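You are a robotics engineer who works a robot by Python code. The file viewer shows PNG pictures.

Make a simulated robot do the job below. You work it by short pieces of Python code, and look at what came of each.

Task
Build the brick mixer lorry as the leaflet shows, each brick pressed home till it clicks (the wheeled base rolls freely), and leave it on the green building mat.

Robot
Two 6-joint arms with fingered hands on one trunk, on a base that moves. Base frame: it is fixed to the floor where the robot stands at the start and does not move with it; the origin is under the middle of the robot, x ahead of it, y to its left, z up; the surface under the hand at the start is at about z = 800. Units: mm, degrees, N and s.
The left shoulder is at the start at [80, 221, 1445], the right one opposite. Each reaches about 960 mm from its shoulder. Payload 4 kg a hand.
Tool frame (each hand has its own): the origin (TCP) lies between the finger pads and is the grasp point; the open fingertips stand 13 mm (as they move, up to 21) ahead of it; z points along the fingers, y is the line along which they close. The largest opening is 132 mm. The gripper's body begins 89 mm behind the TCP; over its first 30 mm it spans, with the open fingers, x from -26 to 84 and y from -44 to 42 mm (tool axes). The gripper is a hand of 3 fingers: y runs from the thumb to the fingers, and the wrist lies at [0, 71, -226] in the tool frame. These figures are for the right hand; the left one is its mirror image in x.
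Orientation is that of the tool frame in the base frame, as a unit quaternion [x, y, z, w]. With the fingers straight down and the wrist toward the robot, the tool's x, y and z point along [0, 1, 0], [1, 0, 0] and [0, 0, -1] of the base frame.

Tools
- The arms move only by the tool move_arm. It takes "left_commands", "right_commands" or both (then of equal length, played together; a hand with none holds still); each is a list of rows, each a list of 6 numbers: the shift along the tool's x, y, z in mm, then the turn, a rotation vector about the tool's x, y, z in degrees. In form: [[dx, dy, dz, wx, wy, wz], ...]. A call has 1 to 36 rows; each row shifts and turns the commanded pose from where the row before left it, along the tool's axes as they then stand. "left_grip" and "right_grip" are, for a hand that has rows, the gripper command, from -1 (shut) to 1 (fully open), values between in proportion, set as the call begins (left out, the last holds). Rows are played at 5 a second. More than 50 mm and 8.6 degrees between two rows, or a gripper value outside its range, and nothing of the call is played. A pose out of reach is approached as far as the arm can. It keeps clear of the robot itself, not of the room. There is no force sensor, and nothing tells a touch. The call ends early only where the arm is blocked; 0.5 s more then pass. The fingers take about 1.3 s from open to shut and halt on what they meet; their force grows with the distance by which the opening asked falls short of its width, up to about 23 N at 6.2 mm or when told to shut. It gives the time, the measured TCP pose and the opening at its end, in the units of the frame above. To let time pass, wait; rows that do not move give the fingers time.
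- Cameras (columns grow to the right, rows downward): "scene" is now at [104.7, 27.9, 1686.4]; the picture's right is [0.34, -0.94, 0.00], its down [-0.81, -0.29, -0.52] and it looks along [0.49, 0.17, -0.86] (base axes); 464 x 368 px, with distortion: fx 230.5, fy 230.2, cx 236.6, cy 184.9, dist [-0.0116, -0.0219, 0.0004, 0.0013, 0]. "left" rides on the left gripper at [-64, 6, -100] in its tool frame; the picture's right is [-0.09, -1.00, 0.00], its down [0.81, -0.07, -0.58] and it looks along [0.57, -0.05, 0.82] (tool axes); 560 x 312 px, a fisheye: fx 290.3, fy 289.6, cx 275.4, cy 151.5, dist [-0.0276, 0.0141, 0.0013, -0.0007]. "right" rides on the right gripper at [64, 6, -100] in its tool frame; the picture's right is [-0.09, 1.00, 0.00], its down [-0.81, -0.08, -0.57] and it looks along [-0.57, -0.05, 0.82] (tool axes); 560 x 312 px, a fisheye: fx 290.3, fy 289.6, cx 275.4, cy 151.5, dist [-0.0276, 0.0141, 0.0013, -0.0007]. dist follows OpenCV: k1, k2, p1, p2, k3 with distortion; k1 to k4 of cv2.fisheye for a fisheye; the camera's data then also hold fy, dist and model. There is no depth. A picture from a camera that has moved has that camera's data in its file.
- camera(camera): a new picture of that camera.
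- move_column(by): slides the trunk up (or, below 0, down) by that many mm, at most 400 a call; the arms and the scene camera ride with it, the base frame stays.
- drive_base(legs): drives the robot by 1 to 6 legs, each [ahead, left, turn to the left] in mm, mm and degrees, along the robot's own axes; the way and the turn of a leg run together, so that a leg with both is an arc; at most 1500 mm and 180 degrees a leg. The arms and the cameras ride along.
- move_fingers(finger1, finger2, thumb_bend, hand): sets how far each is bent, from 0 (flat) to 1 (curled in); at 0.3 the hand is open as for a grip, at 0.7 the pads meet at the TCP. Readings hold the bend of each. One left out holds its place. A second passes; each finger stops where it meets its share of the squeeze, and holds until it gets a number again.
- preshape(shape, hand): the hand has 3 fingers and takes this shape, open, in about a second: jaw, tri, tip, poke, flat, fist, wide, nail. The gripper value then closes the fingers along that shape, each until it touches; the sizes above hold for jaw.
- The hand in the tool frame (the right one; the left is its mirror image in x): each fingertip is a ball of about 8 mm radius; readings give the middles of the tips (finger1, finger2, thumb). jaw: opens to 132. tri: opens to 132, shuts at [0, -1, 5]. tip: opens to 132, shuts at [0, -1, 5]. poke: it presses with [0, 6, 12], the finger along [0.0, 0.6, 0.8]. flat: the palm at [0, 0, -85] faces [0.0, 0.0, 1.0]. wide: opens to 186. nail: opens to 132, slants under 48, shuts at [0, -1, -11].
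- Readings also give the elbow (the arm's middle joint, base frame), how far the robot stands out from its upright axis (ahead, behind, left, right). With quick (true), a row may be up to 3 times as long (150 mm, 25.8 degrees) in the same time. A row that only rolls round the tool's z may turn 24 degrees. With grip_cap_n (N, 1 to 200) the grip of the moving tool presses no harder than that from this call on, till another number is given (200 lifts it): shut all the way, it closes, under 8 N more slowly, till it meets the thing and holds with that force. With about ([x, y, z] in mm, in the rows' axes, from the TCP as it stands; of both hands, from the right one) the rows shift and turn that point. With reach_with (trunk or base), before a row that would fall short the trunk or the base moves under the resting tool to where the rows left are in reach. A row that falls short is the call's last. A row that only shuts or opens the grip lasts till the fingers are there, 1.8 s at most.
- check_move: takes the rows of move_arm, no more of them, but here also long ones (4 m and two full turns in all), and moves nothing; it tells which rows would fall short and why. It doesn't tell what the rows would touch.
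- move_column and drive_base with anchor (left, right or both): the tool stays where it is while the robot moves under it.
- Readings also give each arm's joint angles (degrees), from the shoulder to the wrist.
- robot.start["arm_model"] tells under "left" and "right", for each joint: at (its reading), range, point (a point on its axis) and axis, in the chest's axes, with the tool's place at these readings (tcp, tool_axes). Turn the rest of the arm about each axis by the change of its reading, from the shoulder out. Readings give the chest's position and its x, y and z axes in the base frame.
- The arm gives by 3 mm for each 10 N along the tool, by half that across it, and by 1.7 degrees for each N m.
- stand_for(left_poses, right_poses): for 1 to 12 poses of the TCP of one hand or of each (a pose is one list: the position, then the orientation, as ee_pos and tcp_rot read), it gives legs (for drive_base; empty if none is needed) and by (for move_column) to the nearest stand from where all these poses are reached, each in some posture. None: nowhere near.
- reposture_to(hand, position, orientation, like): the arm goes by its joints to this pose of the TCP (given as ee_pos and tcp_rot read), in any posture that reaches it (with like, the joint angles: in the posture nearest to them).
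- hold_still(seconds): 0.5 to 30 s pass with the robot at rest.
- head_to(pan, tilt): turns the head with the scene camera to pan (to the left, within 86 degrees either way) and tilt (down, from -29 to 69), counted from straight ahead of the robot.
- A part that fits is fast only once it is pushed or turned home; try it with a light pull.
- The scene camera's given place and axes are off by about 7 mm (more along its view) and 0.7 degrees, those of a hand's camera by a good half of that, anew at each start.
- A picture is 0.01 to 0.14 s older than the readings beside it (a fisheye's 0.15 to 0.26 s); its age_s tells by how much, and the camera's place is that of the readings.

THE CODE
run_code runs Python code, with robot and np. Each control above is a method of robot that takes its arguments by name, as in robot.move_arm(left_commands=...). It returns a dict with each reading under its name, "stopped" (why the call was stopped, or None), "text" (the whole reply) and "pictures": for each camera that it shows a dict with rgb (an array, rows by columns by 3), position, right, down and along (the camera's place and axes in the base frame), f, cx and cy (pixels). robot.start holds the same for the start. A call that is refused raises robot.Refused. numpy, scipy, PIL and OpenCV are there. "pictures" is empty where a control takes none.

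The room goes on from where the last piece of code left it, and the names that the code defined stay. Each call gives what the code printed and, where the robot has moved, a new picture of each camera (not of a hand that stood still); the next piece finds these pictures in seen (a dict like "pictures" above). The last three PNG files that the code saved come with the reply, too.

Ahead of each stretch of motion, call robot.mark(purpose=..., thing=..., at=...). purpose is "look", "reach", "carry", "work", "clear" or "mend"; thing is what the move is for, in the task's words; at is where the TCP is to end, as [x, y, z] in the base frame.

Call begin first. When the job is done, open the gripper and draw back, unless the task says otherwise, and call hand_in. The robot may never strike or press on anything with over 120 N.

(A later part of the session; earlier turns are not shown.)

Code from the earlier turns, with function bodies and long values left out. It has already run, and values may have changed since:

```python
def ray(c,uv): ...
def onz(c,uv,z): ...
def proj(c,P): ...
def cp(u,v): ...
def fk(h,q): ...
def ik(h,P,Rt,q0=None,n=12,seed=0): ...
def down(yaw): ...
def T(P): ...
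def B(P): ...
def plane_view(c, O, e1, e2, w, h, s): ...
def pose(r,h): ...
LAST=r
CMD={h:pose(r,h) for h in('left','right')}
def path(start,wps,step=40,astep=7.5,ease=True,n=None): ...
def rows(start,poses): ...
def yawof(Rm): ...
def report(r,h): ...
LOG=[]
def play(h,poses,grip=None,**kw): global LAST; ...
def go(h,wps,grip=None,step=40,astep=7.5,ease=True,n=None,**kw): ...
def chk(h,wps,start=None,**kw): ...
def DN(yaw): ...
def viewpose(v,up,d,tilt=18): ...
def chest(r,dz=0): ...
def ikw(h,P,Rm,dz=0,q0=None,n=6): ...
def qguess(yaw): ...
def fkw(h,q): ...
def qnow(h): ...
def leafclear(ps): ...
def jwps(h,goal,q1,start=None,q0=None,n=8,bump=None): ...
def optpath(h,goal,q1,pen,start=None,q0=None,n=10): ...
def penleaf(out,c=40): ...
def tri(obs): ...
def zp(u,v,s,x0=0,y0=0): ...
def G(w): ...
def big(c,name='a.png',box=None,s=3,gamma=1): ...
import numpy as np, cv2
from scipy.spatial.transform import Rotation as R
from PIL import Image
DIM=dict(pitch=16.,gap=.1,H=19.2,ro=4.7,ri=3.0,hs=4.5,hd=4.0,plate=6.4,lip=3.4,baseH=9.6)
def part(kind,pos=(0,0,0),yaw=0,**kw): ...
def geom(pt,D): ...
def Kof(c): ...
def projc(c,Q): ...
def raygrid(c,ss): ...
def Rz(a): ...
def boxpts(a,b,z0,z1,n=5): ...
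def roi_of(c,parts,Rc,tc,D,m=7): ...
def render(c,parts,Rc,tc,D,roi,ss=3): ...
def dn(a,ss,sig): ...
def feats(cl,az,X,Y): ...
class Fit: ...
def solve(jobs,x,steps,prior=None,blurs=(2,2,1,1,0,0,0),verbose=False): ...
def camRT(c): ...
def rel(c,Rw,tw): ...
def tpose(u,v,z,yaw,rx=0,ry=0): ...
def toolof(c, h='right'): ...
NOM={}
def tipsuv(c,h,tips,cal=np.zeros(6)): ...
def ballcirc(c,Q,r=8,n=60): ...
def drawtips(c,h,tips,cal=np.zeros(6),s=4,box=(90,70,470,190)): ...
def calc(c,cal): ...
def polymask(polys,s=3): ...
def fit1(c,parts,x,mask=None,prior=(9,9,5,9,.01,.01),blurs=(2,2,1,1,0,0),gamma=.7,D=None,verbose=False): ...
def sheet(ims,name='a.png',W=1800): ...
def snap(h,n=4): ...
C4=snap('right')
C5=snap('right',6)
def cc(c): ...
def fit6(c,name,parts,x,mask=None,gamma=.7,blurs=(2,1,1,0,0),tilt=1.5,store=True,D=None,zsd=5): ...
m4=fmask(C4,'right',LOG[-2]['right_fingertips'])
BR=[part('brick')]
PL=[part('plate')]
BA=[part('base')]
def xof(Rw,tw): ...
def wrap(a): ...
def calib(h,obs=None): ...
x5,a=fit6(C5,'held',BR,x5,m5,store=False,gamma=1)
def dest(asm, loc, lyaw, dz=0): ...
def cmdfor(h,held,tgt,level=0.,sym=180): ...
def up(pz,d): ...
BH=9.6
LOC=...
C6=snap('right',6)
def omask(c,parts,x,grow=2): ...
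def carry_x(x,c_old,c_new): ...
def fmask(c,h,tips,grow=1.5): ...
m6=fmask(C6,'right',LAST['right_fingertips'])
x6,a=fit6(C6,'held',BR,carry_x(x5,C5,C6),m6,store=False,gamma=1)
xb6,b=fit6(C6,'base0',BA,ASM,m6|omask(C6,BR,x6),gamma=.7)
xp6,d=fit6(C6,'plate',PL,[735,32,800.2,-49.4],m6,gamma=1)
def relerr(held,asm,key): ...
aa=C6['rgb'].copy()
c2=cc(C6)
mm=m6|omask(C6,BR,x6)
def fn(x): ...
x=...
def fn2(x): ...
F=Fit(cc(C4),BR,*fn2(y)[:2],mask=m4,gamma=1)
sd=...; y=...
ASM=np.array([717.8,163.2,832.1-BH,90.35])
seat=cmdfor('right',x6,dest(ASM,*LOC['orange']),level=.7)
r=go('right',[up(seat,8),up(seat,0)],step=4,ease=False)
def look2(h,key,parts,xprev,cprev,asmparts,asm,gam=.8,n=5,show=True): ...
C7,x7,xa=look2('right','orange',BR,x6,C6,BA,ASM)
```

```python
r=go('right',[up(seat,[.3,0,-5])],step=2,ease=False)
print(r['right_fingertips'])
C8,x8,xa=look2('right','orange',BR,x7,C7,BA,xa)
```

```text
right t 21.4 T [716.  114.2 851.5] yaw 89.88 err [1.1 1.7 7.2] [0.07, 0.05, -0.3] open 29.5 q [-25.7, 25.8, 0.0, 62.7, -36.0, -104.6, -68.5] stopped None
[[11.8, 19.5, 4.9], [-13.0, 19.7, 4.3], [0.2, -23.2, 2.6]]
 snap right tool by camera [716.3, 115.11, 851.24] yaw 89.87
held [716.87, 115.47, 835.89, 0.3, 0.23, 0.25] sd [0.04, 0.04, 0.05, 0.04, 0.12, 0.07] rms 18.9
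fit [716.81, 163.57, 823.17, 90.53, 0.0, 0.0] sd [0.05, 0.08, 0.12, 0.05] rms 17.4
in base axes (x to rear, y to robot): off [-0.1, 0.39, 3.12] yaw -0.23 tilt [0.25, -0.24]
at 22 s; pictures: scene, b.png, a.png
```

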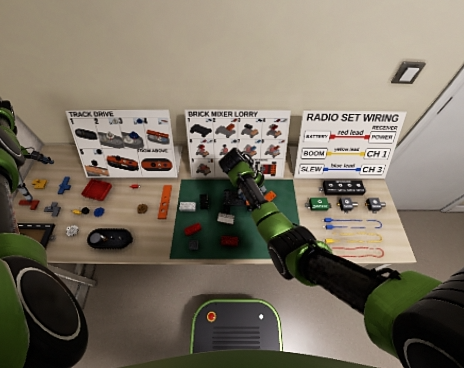

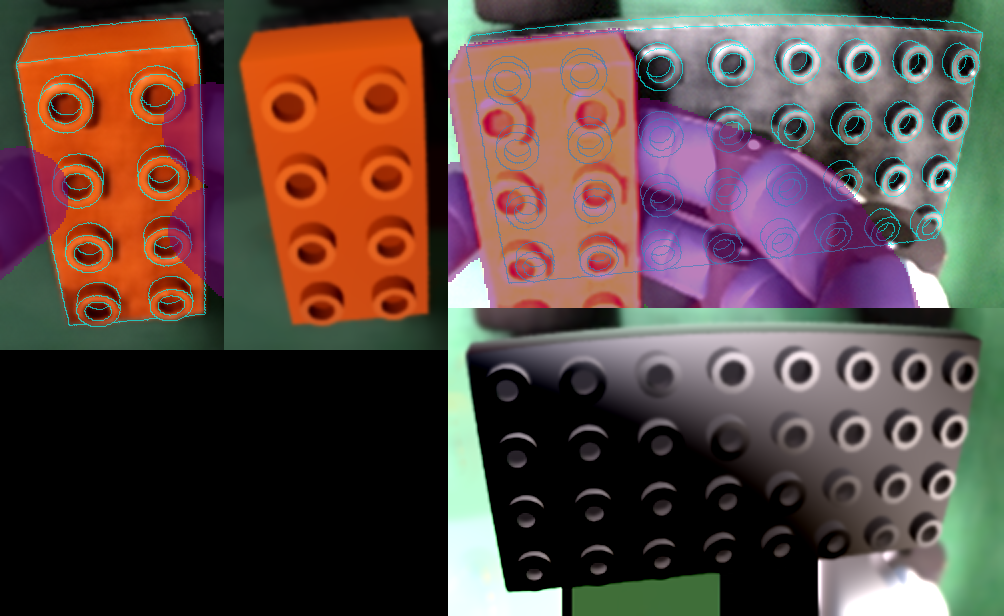

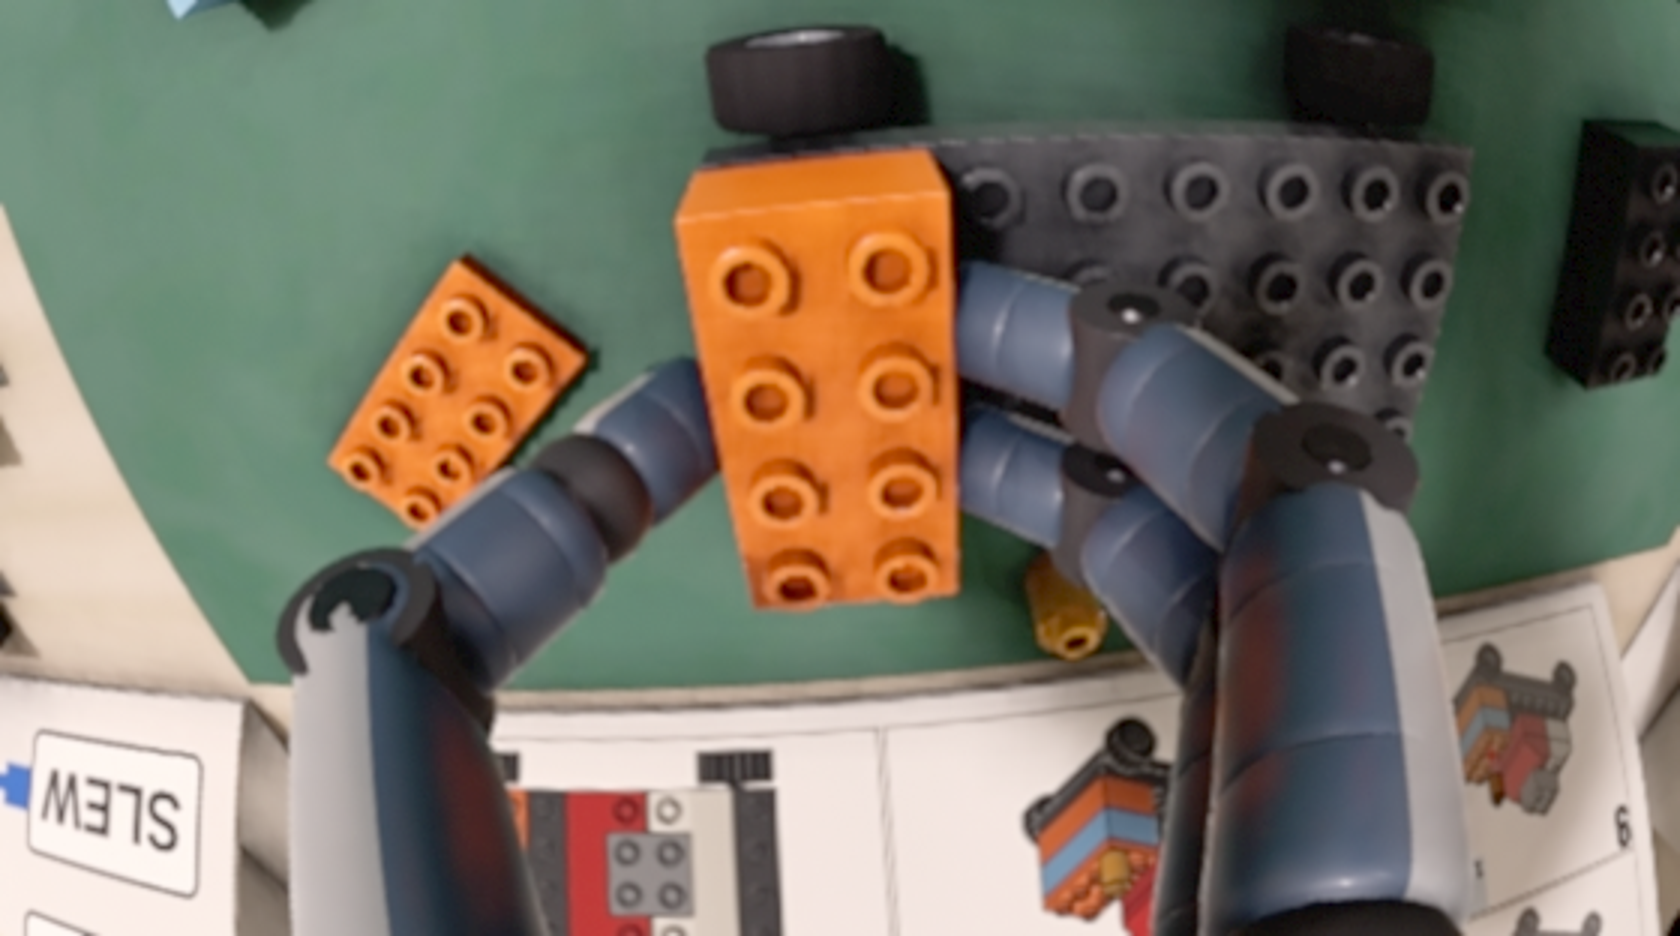

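```python
r=go('right',[up(seat,[.3,0,-10])],step=2,ease=False)
print(r['text'])
C9,x9,xa=look2('right','orange',BR,x8,C8,BA,xa)
```

```text
right t 22.6 T [716.1 114.5 851.1] yaw 90.00 err [ 1.2  2.  11.8] [0.27, -0.32, -0.19] open 29.6 q [-25.6, 25.8, 0.0, 62.4, -35.8, -104.2, -68.4] stopped None
time: 22.6
left_ee_pos: [518.2, 957.4, 1035.6]
left_tcp_rot: [0.641, 0.768, -0.003, 0.0]
left_opening: 131.9
left_shape: jaw
left_bend: [0.3, 0.3, 0.3]
left_fingertips: [[-11.8, 74.6, 4.6], [11.8, 74.3, 4.6], [0.5, -74.8, 4.1]]
left_joint angles: [41.6, 73.1, 0.0, 4.1, -26.6, -107.7, -42.8]
left_elbow: [387.5, 713.8, 1375.5]
right_ee_pos: [684.9, 238.3, 851.1]
right_tcp_rot: [-0.088, 0.996, 0.009, 0.001]
right_opening: 29.6
right_shape: jaw
right_bend: [0.63, 0.63, 0.61]
right_fingertips: [[11.8, 19.5, 4.9], [-13.0, 19.7, 4.3], [0.2, -23.2, 2.6]]
right_joint angles: [-25.6, 25.8, 0.0, 62.4, -35.8, -104.2, -68.4]
right_elbow: [396.1, 102.3, 1124.8]
right joints allow a turn about the tool's z of: [30.0, -100.0]
trunk travel left (down, up): [-698.0, 142.0]
robot x, y, heading: [119.4, 194.0, 9.9]
stands out: [667.0, 290.0, 740.0, 313.0]
chest position: [117.5, 194.0, 1446.1]
chest axes: [[0.9846, 0.1751, 0.0002], [-0.1751, 0.9846, -0.0021], [-0.0006, 0.0021, 1.0]]
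head pan, tilt: [0.1, 58.0]
 snap right tool by camera [716.33, 115.11, 850.69] yaw 89.94
held [716.93, 115.54, 835.58, 0.38, 0.56, 0.29] sd [0.04, 0.04, 0.05, 0.04, 0.12, 0.07] rms 19.5
fit [716.62, 163.57, 823.16, 90.41, 0.0, 0.0] sd [0.05, 0.06, 0.1, 0.05] rms 17.5
in base axes (x to rear, y to robot): off [-0.03, 0.03, 2.81] yaw -0.03 tilt [0.28, -0.57]
at 23 s; pictures: scene, b.png, a.png
```

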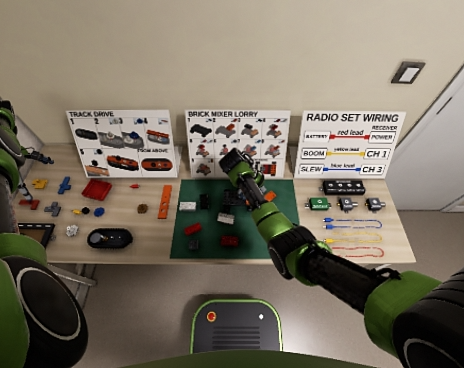

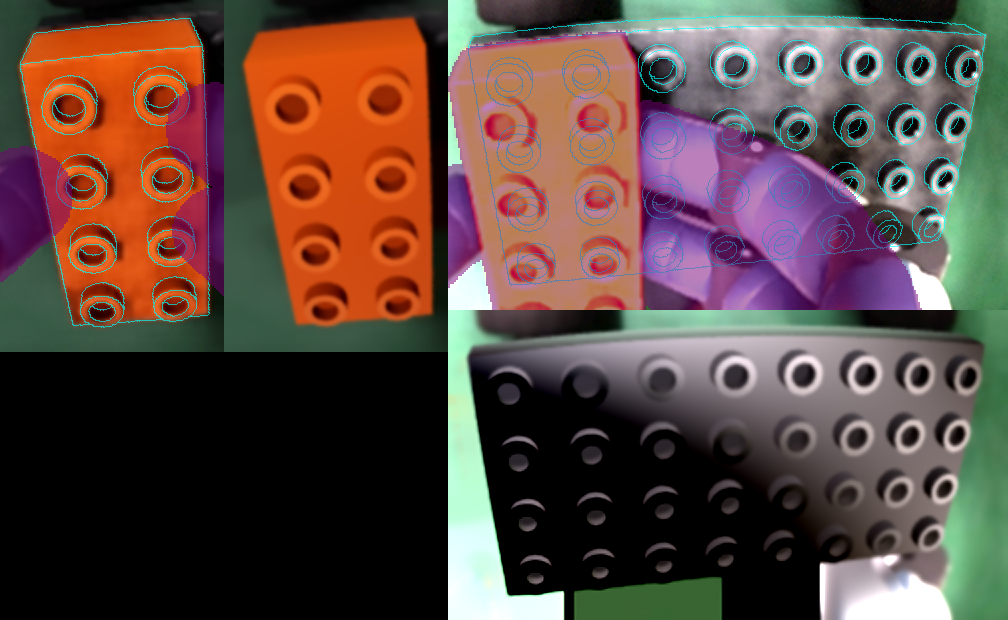

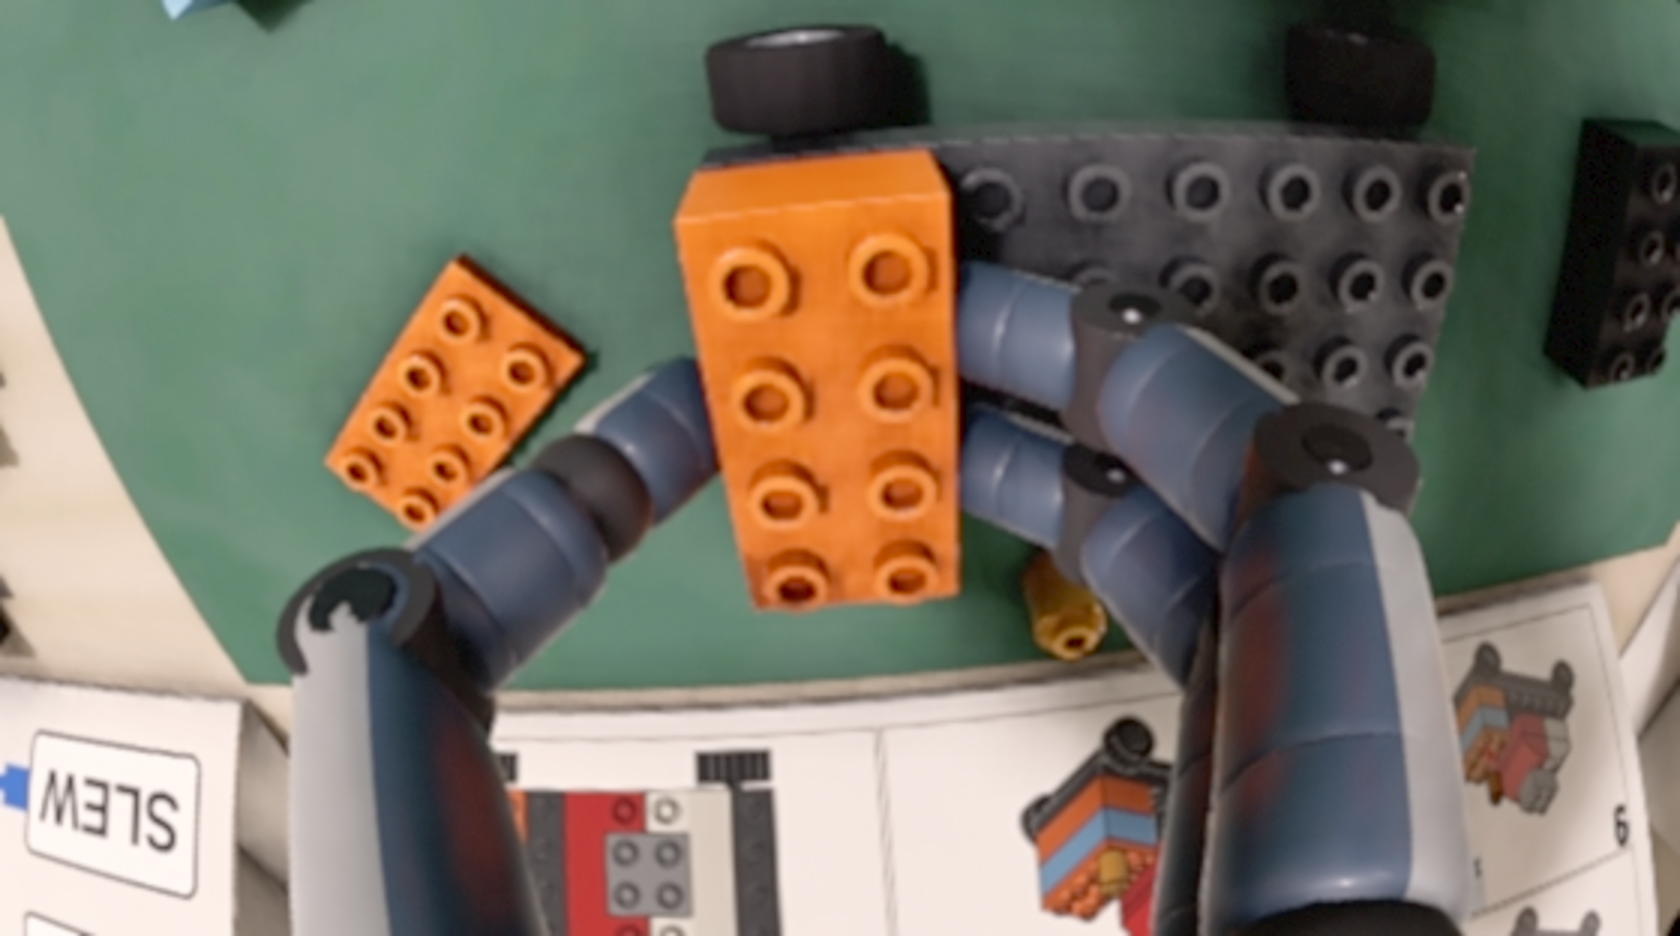

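```python
for r_ in LOG[-6:]:
    P,Rm=pose(r_,'right'); f_=fk('right',np.array(r_['right_joint angles']))[0]; c_,Cx=chest(r_)
    print(r_['time'],r_['chest position'],r_['chest axes'][2],r_['left_ee_pos'],T(P),T(c_+Cx@f_),r_['right_joint angles'])
```

```text
16.0 [122.1, 195.1, 1447.0] [0.0025, 0.0023, 1.0] [519.9, 957.4, 1033.3] [639.2  77.  818.7] [636.4  76.4 820.8] [-26.6, 10.1, 0.0, 79.8, -38.2, -102.5, -74.0]
17.5 [122.1, 195.0, 1447.0] [0.0025, 0.0022, 1.0] [520.1, 957.3, 1033.3] [639.1  76.8 818.6] [635.9  76.1 820.6] [-26.6, 10.0, 0.0, 79.9, -38.2, -102.5, -74.0]
19.2 [121.9, 195.4, 1447.7] [0.0029, 0.0025, 1.0] [522.0, 957.9, 1033.2] [717.3 113.3 863.7] [712.6 112.5 867.2] [-25.9, 25.3, 0.0, 65.7, -36.9, -106.9, -70.1]
20.4 [119.9, 195.0, 1447.3] [0.0017, 0.0024, 1.0] [519.8, 958.8, 1035.1] [715.6 113.7 852.3] [711.5 112.4 854.7] [-25.7, 25.4, 0.0, 63.5, -36.1, -104.9, -68.8]
21.4 [120.2, 193.5, 1446.5] [0.0006, 0.0022, 1.0] [520.1, 957.4, 1034.4] [716.  114.2 851.5] [713.8 111.8 853.5] [-25.7, 25.8, 0.0, 62.7, -36.0, -104.6, -68.5]
22.6 [117.5, 194.0, 1446.1] [-0.0006, 0.0021, 1.0] [518.2, 957.4, 1035.6] [716.1 114.5 851.1] [712.2 112.6 851.8] [-25.6, 25.8, 0.0, 62.4, -35.8, -104.2, -68.4]
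at 23 s; pictures: none, as the robot has not moved
```

```python
robot.mark(purpose="mend",thing="orange 2x4 brick",at=up(seat,8)[0].round().tolist())
r=go('right',[up(seat,[.3,0,3.3])],step=7,ease=False); print(r['right_fingertips'])
r=play('right',[CMD['right'],up(seat,[.3,0.3,8])],grip=G(40)); print(r['right_fingertips'])
C10=snap('right',5); m=fmask(C10,'right',r['right_fingertips'])
x10,a=fit6(C10,'held',BR,x9,m,store=False,gamma=1,blurs=(2,2,1,1,0,0))
xa,b=fit1(cc(C10),BA,xa[:4],m|omask(C10,BR,x10),gamma=.8,prior=(9,9,3,9,.01,.01)); relerr(x10,xa,'orange'); big(C10,gamma=.6)
```

```text
right t 23.4 T [715.9 113.5 851.7] yaw 90.00 err [ 1.   1.  -0.9] [0.18, 0.03, -0.19] open 28.4 q [-25.6, 25.3, 0.0, 63.9, -36.0, -105.1, -69.1] stopped None
[[12.0, 21.2, 4.8], [-12.4, 21.3, 4.5], [0.2, -23.2, 2.6]]
right t 25.1 T [716.1 115.  856.9] yaw 89.88 err [ 1.2  2.2 -0.4] [0.06, -0.07, -0.3] open 39.8 q [-25.7, 25.3, 0.0, 64.6, -36.2, -105.8, -69.3] stopped None
[[11.2, 27.0, 4.6], [-11.9, 28.0, 5.7], [-0.2, -28.8, 4.3]]
 snap right tool by camera [718.04, 114.57, 857.04] yaw 89.93
held [717.75, 115.33, 837.99, 0.58, 2.03, -1.57] sd [0.07, 0.07, 0.08, 0.06, 0.2, 0.14] rms 27.4
fit [717.87, 162.9, 824.85, 90.54, 0.0, 0.0] sd [0.05, 0.06, 0.11, 0.05] rms 18.6
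in base axes (x to rear, y to robot): off [0.42, 0.57, 3.54] yaw 0.01 tilt [-1.59, -2.01]
at 25 s; pictures: scene, right, a.png
```

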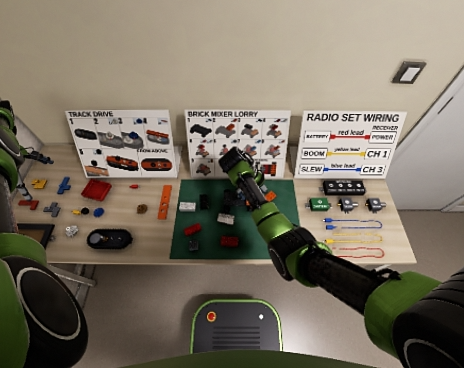

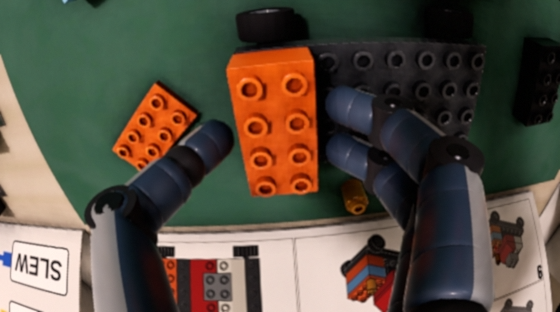

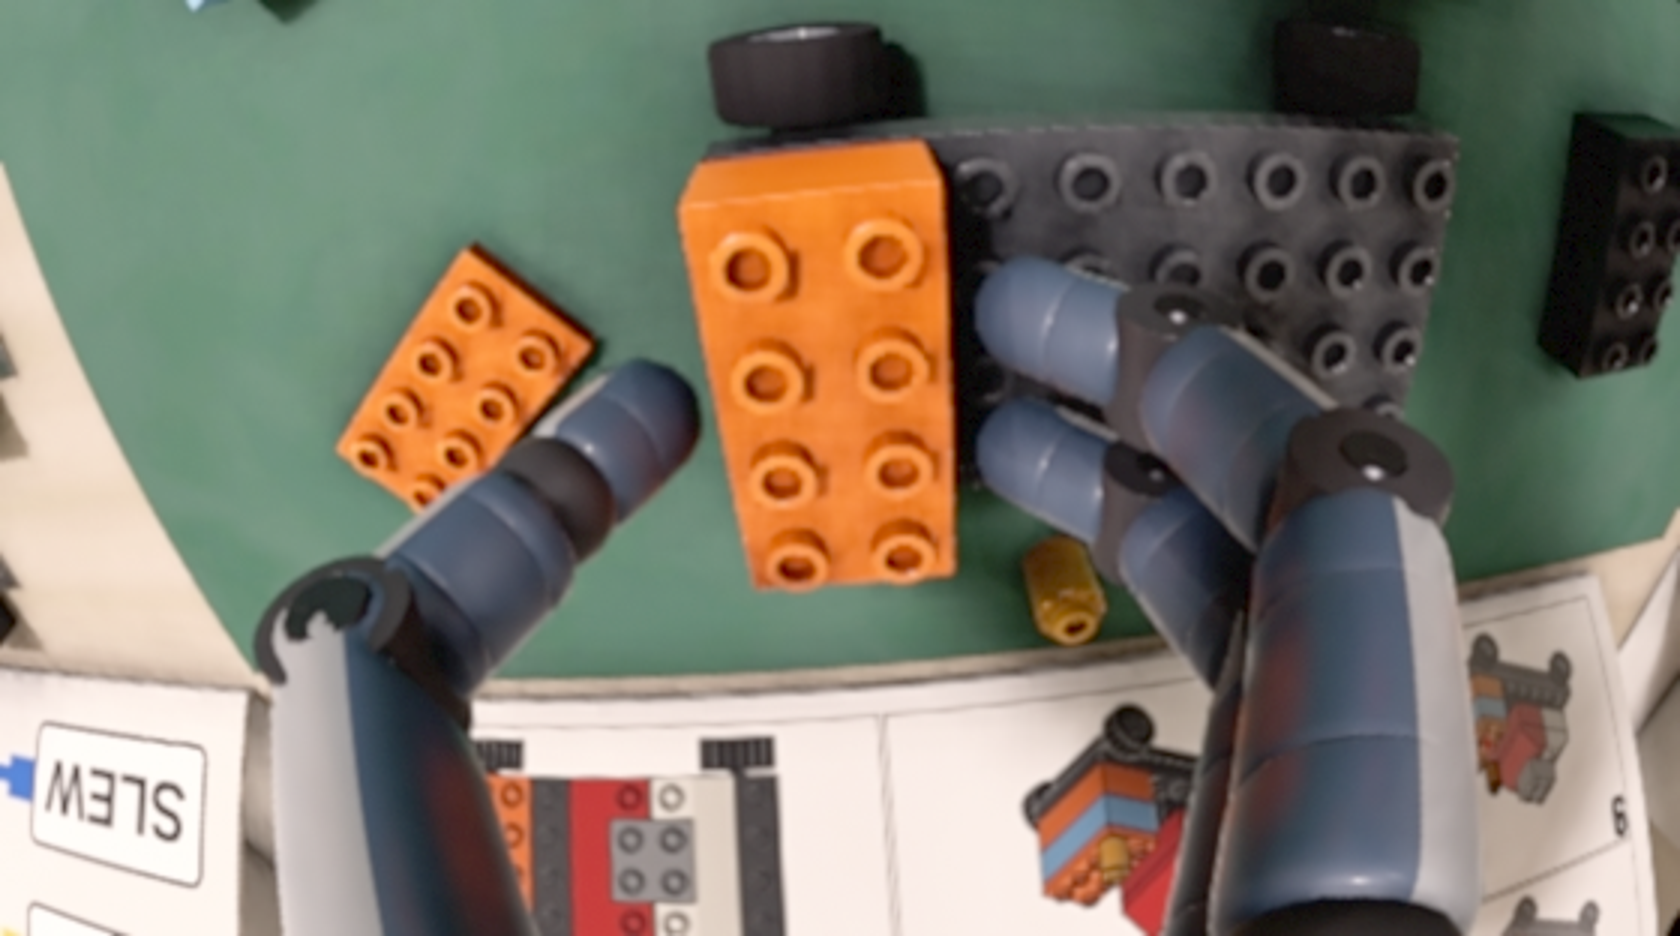

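```python
C10=snap('right',5)
x10,a=fit6(C10,'held',BR,[717.75,115.33,836.5,.5,0,0],m,store=False,gamma=1,blurs=(2,1,1,0,0,0,0))
xa,b=fit1(cc(C10),BA,[717.8,163,823.5,90.5],m|omask(C10,BR,x10),gamma=.8,prior=(9,9,3,9,.01,.01),blurs=(1,1,1,0,0,0,0)); relerr(x10,xa,'orange')
xp_,d=fit6(C10,'plate',PL,[736,33,800.2,-49.4],m,gamma=1,store=False)
xp_,d=fit6(C9,'plate',PL,[736,33,800.2,-49.4],m6,gamma=1,store=False)
xp_,d=fit6(C7,'plate',PL,[736,33,800.2,-49.4],m6,gamma=1,store=False)
sheet([a,b,d])
```

```text
snap right tool by camera [718.04, 114.57, 857.04] yaw 89.93
held [718.39, 114.95, 837.49, 0.58, 0.73, 0.32] sd [0.04, 0.04, 0.05, 0.03, 0.12, 0.07] rms 18.0
fit [717.91, 162.9, 824.88, 90.57, 0.0, 0.0] sd [0.04, 0.06, 0.11, 0.05] rms 18.1
in base axes (x to rear, y to robot): off [0.05, -0.01, 3.01] yaw 0.02 tilt [0.32, -0.73]
plate [736.23, 32.69, 802.71, -49.31, 0.1, -0.11] sd [0.08, 0.08, 0.13, 0.08, 0.18, 0.25] rms 18.5
plate [734.98, 32.54, 800.88, -49.34, 0.13, -0.09] sd [0.07, 0.08, 0.11, 0.08, 0.17, 0.21] rms 18.4
plate [735.34, 33.06, 800.74, -49.27, 0.19, -0.18] sd [0.08, 0.08, 0.12, 0.08, 0.17, 0.23] rms 18.9
at 25 s; pictures: a.png
```

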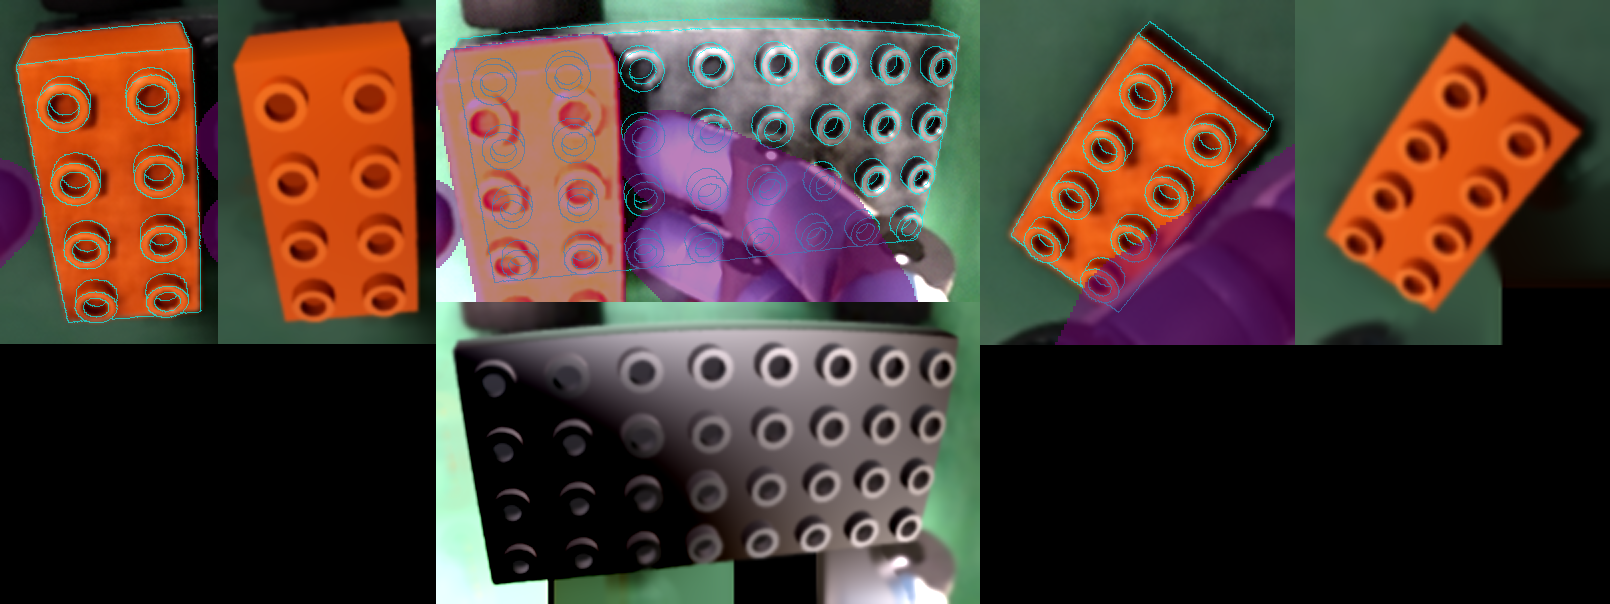

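```python
robot.mark(purpose="work",thing="orange 2x4 brick",at=up(seat,5)[0].round().tolist())
top=up(seat,[.3,0.3,10])
r=play('right',[top],grip=-1); print(r['right_fingertips'],r['chest axes'][2])
r=go('right',[up(top,-11)],step=3,ease=False); print(r['right_fingertips'],r['chest axes'][2])
C11,x11,xa=look2('right','orange',BR,x10,C10,BA,xa)
```

```text
right t 25.8 T [716.8 114.1 858.5] yaw 89.88 err [ 1.9  1.3 -0.8] [0.06, -0.07, -0.3] open 24.2 q [-25.7, 25.3, 0.0, 65.0, -36.3, -106.1, -69.6] stopped None
[[11.4, 21.9, 6.2], [-12.0, 22.1, 6.2], [-0.4, -23.8, 4.9]] [0.0028, 0.0025, 1.0]
right t 27.0 T [717.4 115.4 856.6] yaw 90.00 err [2.5 2.6 8.3] [0.14, -0.42, -0.19] open 28.0 q [-25.7, 25.6, 0.0, 63.8, -36.1, -105.2, -68.9] stopped None
[[11.6, 21.0, 4.6], [-12.4, 20.6, 5.0], [-0.7, -20.3, 2.8]] [0.0009, 0.0023, 1.0]
 snap right tool by camera [717.08, 115.07, 856.24] yaw 89.92
held [717.46, 115.84, 835.37, 0.55, -0.87, 0.32] sd [0.04, 0.05, 0.06, 0.04, 0.14, 0.07] rms 18.8
fit [717.47, 164.09, 822.29, 91.1, 0.0, 0.0] sd [0.05, 0.08, 0.13, 0.06] rms 17.2
in base axes (x to rear, y to robot): off [-0.25, 0.93, 3.48] yaw -0.55 tilt [0.34, 0.86]
at 27 s; pictures: scene, right, b.png, a.png
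```

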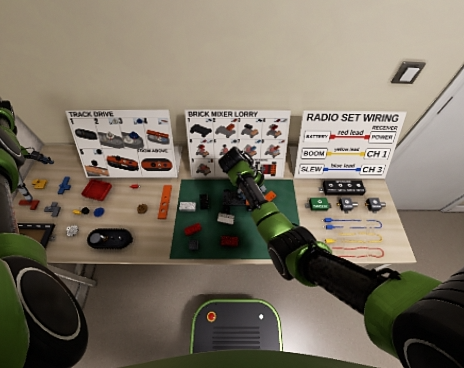

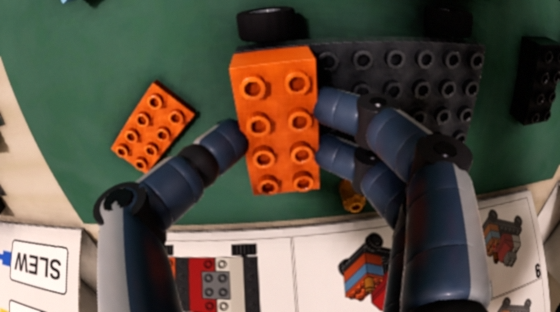

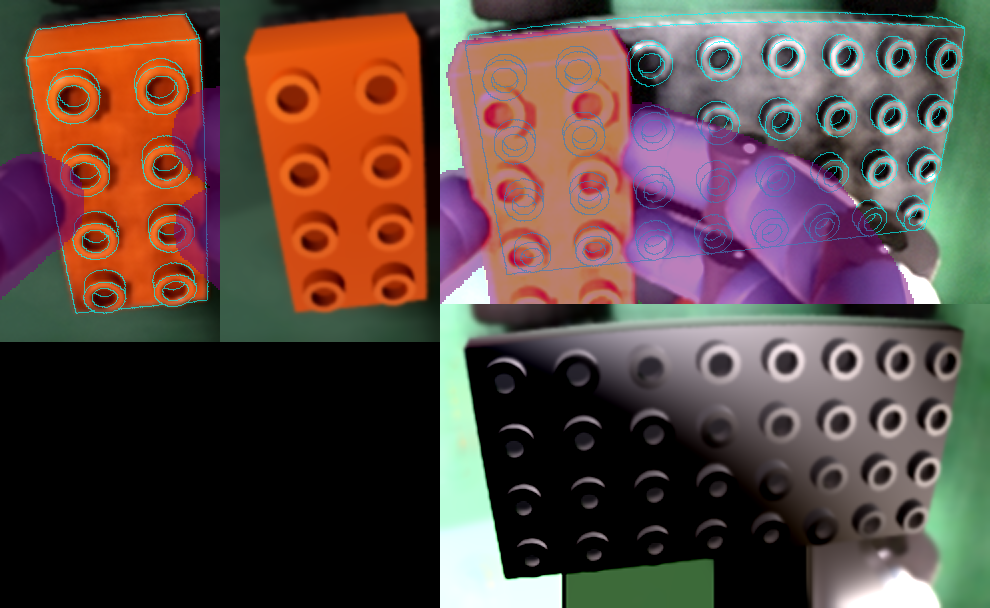

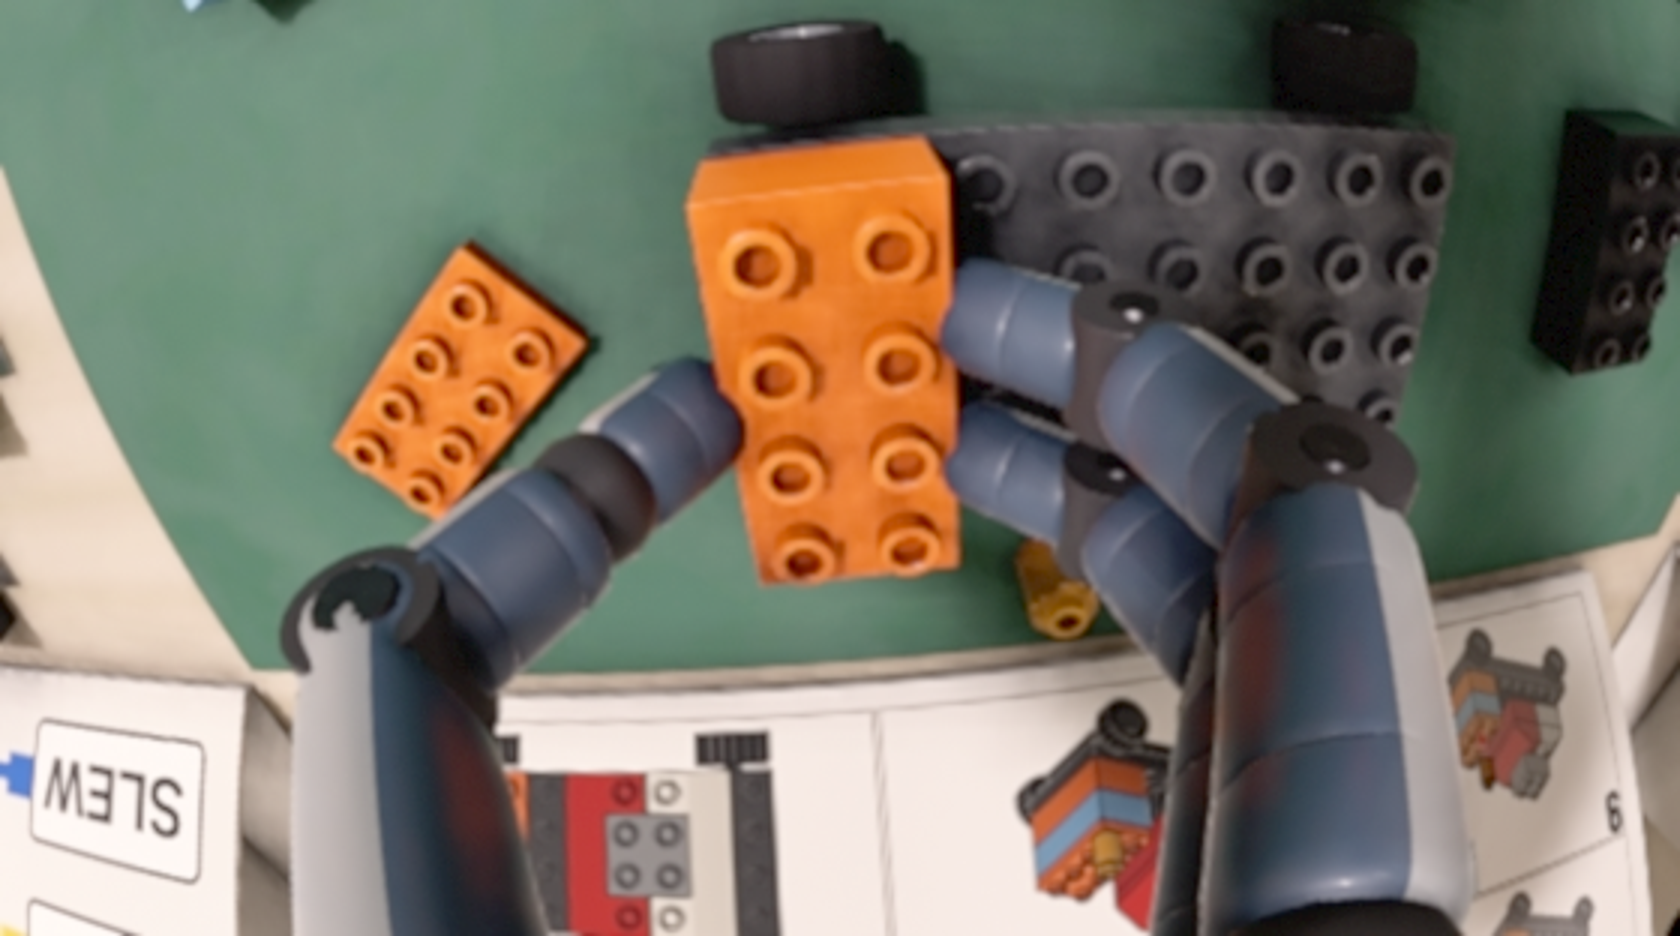

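```python
r=go('right',[up(top,-18)],step=2.5,ease=False); print(r['right_fingertips'],r['chest axes'][2])
C12,x12,xa=look2('right','orange',BR,x11,C11,BA,[717.5,163.5,823,90.5])
```

```text
right t 28.4 T [716.7 115.6 853. ] yaw 90.00 err [ 1.8  2.8 11.7] [0.14, -0.42, -0.19] open 28.9 q [-25.7, 25.9, 0.0, 62.8, -35.9, -104.5, -68.5] stopped None
[[11.6, 21.0, 4.6], [-12.4, 20.6, 5.0], [0.5, -21.4, 1.8]] [-0.0003, 0.0021, 1.0]
 snap right tool by camera [716.86, 115.89, 854.42] yaw 90.07
held [717.25, 116.55, 834.55, 0.67, -1.75, -0.1] sd [0.04, 0.05, 0.06, 0.04, 0.14, 0.07] rms 19.0
fit [716.68, 164.75, 824.33, 90.81, 0.0, 0.0] sd [0.05, 0.07, 0.11, 0.05] rms 17.4
in base axes (x to rear, y to robot): off [-0.21, 0.12, 0.62] yaw -0.14 tilt [-0.08, 1.75]
at 28 s; pictures: scene, right, b.png, a.png
```

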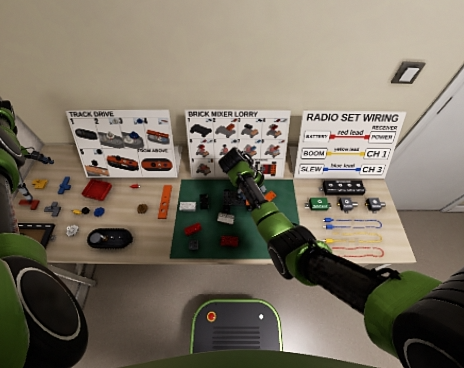

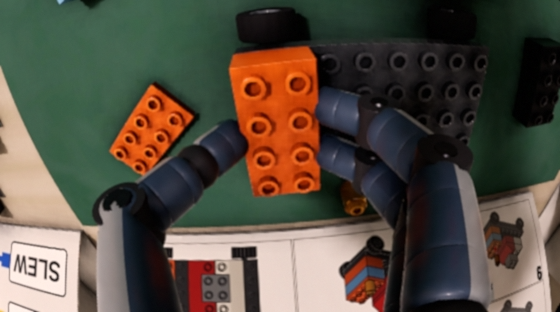

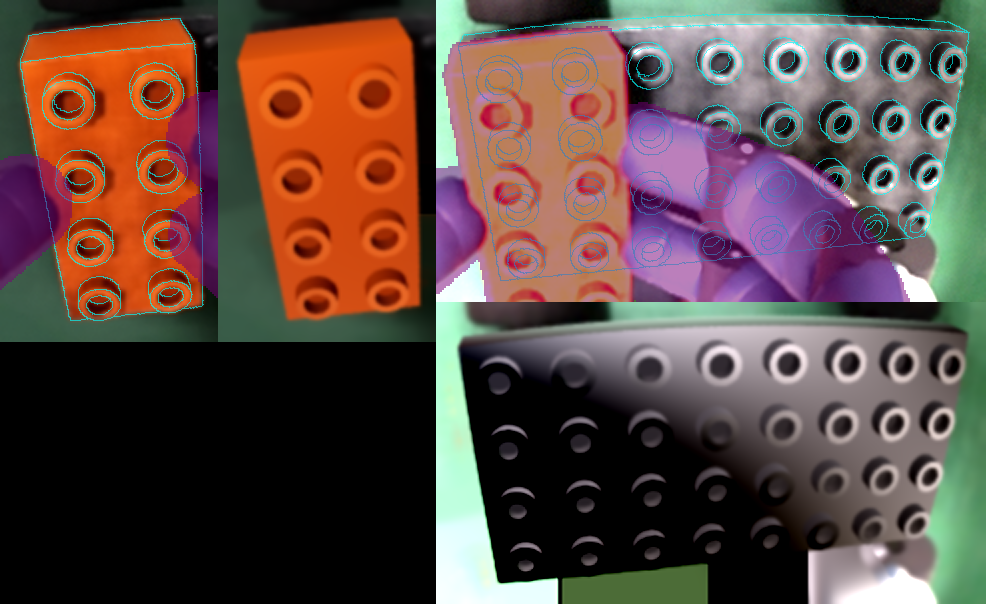

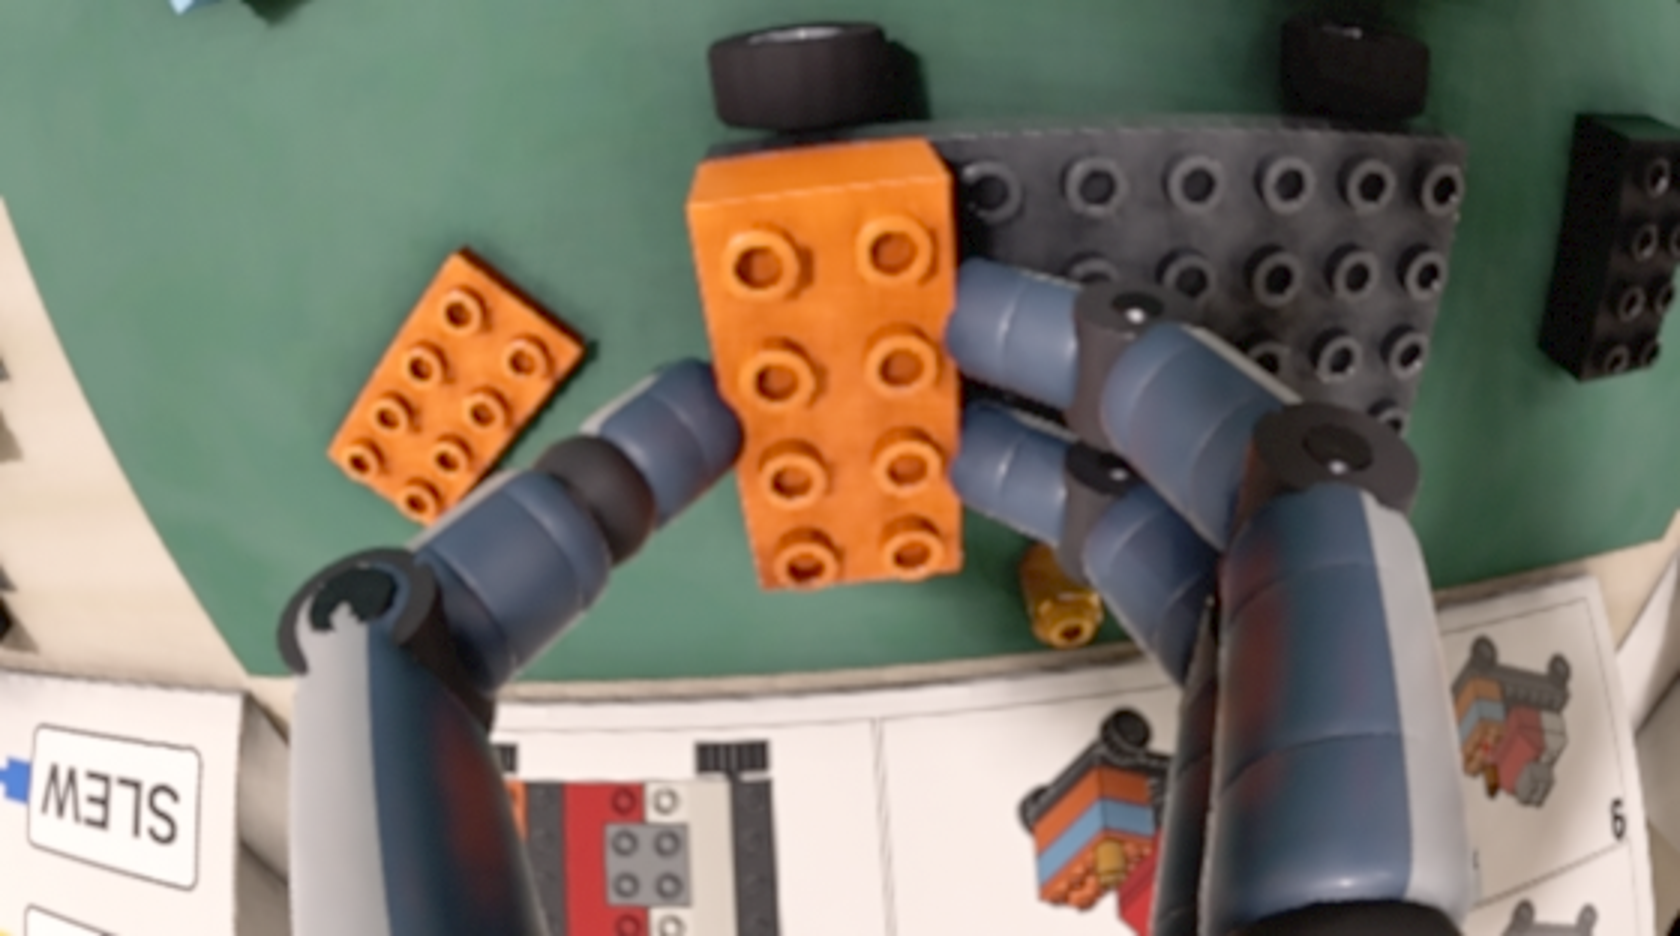

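```python
r=go('right',[up(top,-23)],step=2.5,ease=False); print(r['right_fingertips'],r['chest axes'][2])
C13,x13,xa=look2('right','orange',BR,x12,C12,BA,xa)
```

```text
right t 29.1 T [717.9 116.4 851.5] yaw 90.00 err [ 3.   3.6 15.2] [0.25, -0.55, -0.19] open 29.8 q [-25.7, 26.2, 0.0, 61.8, -35.7, -104.0, -68.1] stopped None
[[11.6, 21.0, 4.6], [-12.4, 20.6, 5.0], [0.5, -21.4, 1.8]] [-0.0015, 0.002, 1.0]
 snap right tool by camera [717.57, 117.83, 851.16] yaw 89.96
held [717.69, 119.19, 832.52, 0.58, 0.5, -0.27] sd [0.04, 0.05, 0.06, 0.04, 0.13, 0.07] rms 18.7
fit [716.97, 167.03, 823.42, 90.85, 0.0, 0.0] sd [0.04, 0.07, 0.1, 0.05] rms 17.1
in base axes (x to rear, y to robot): off [0.15, -0.01, -0.5] yaw -0.27 tilt [-0.27, -0.49]
at 29 s; pictures: scene, b.png, a.png
```

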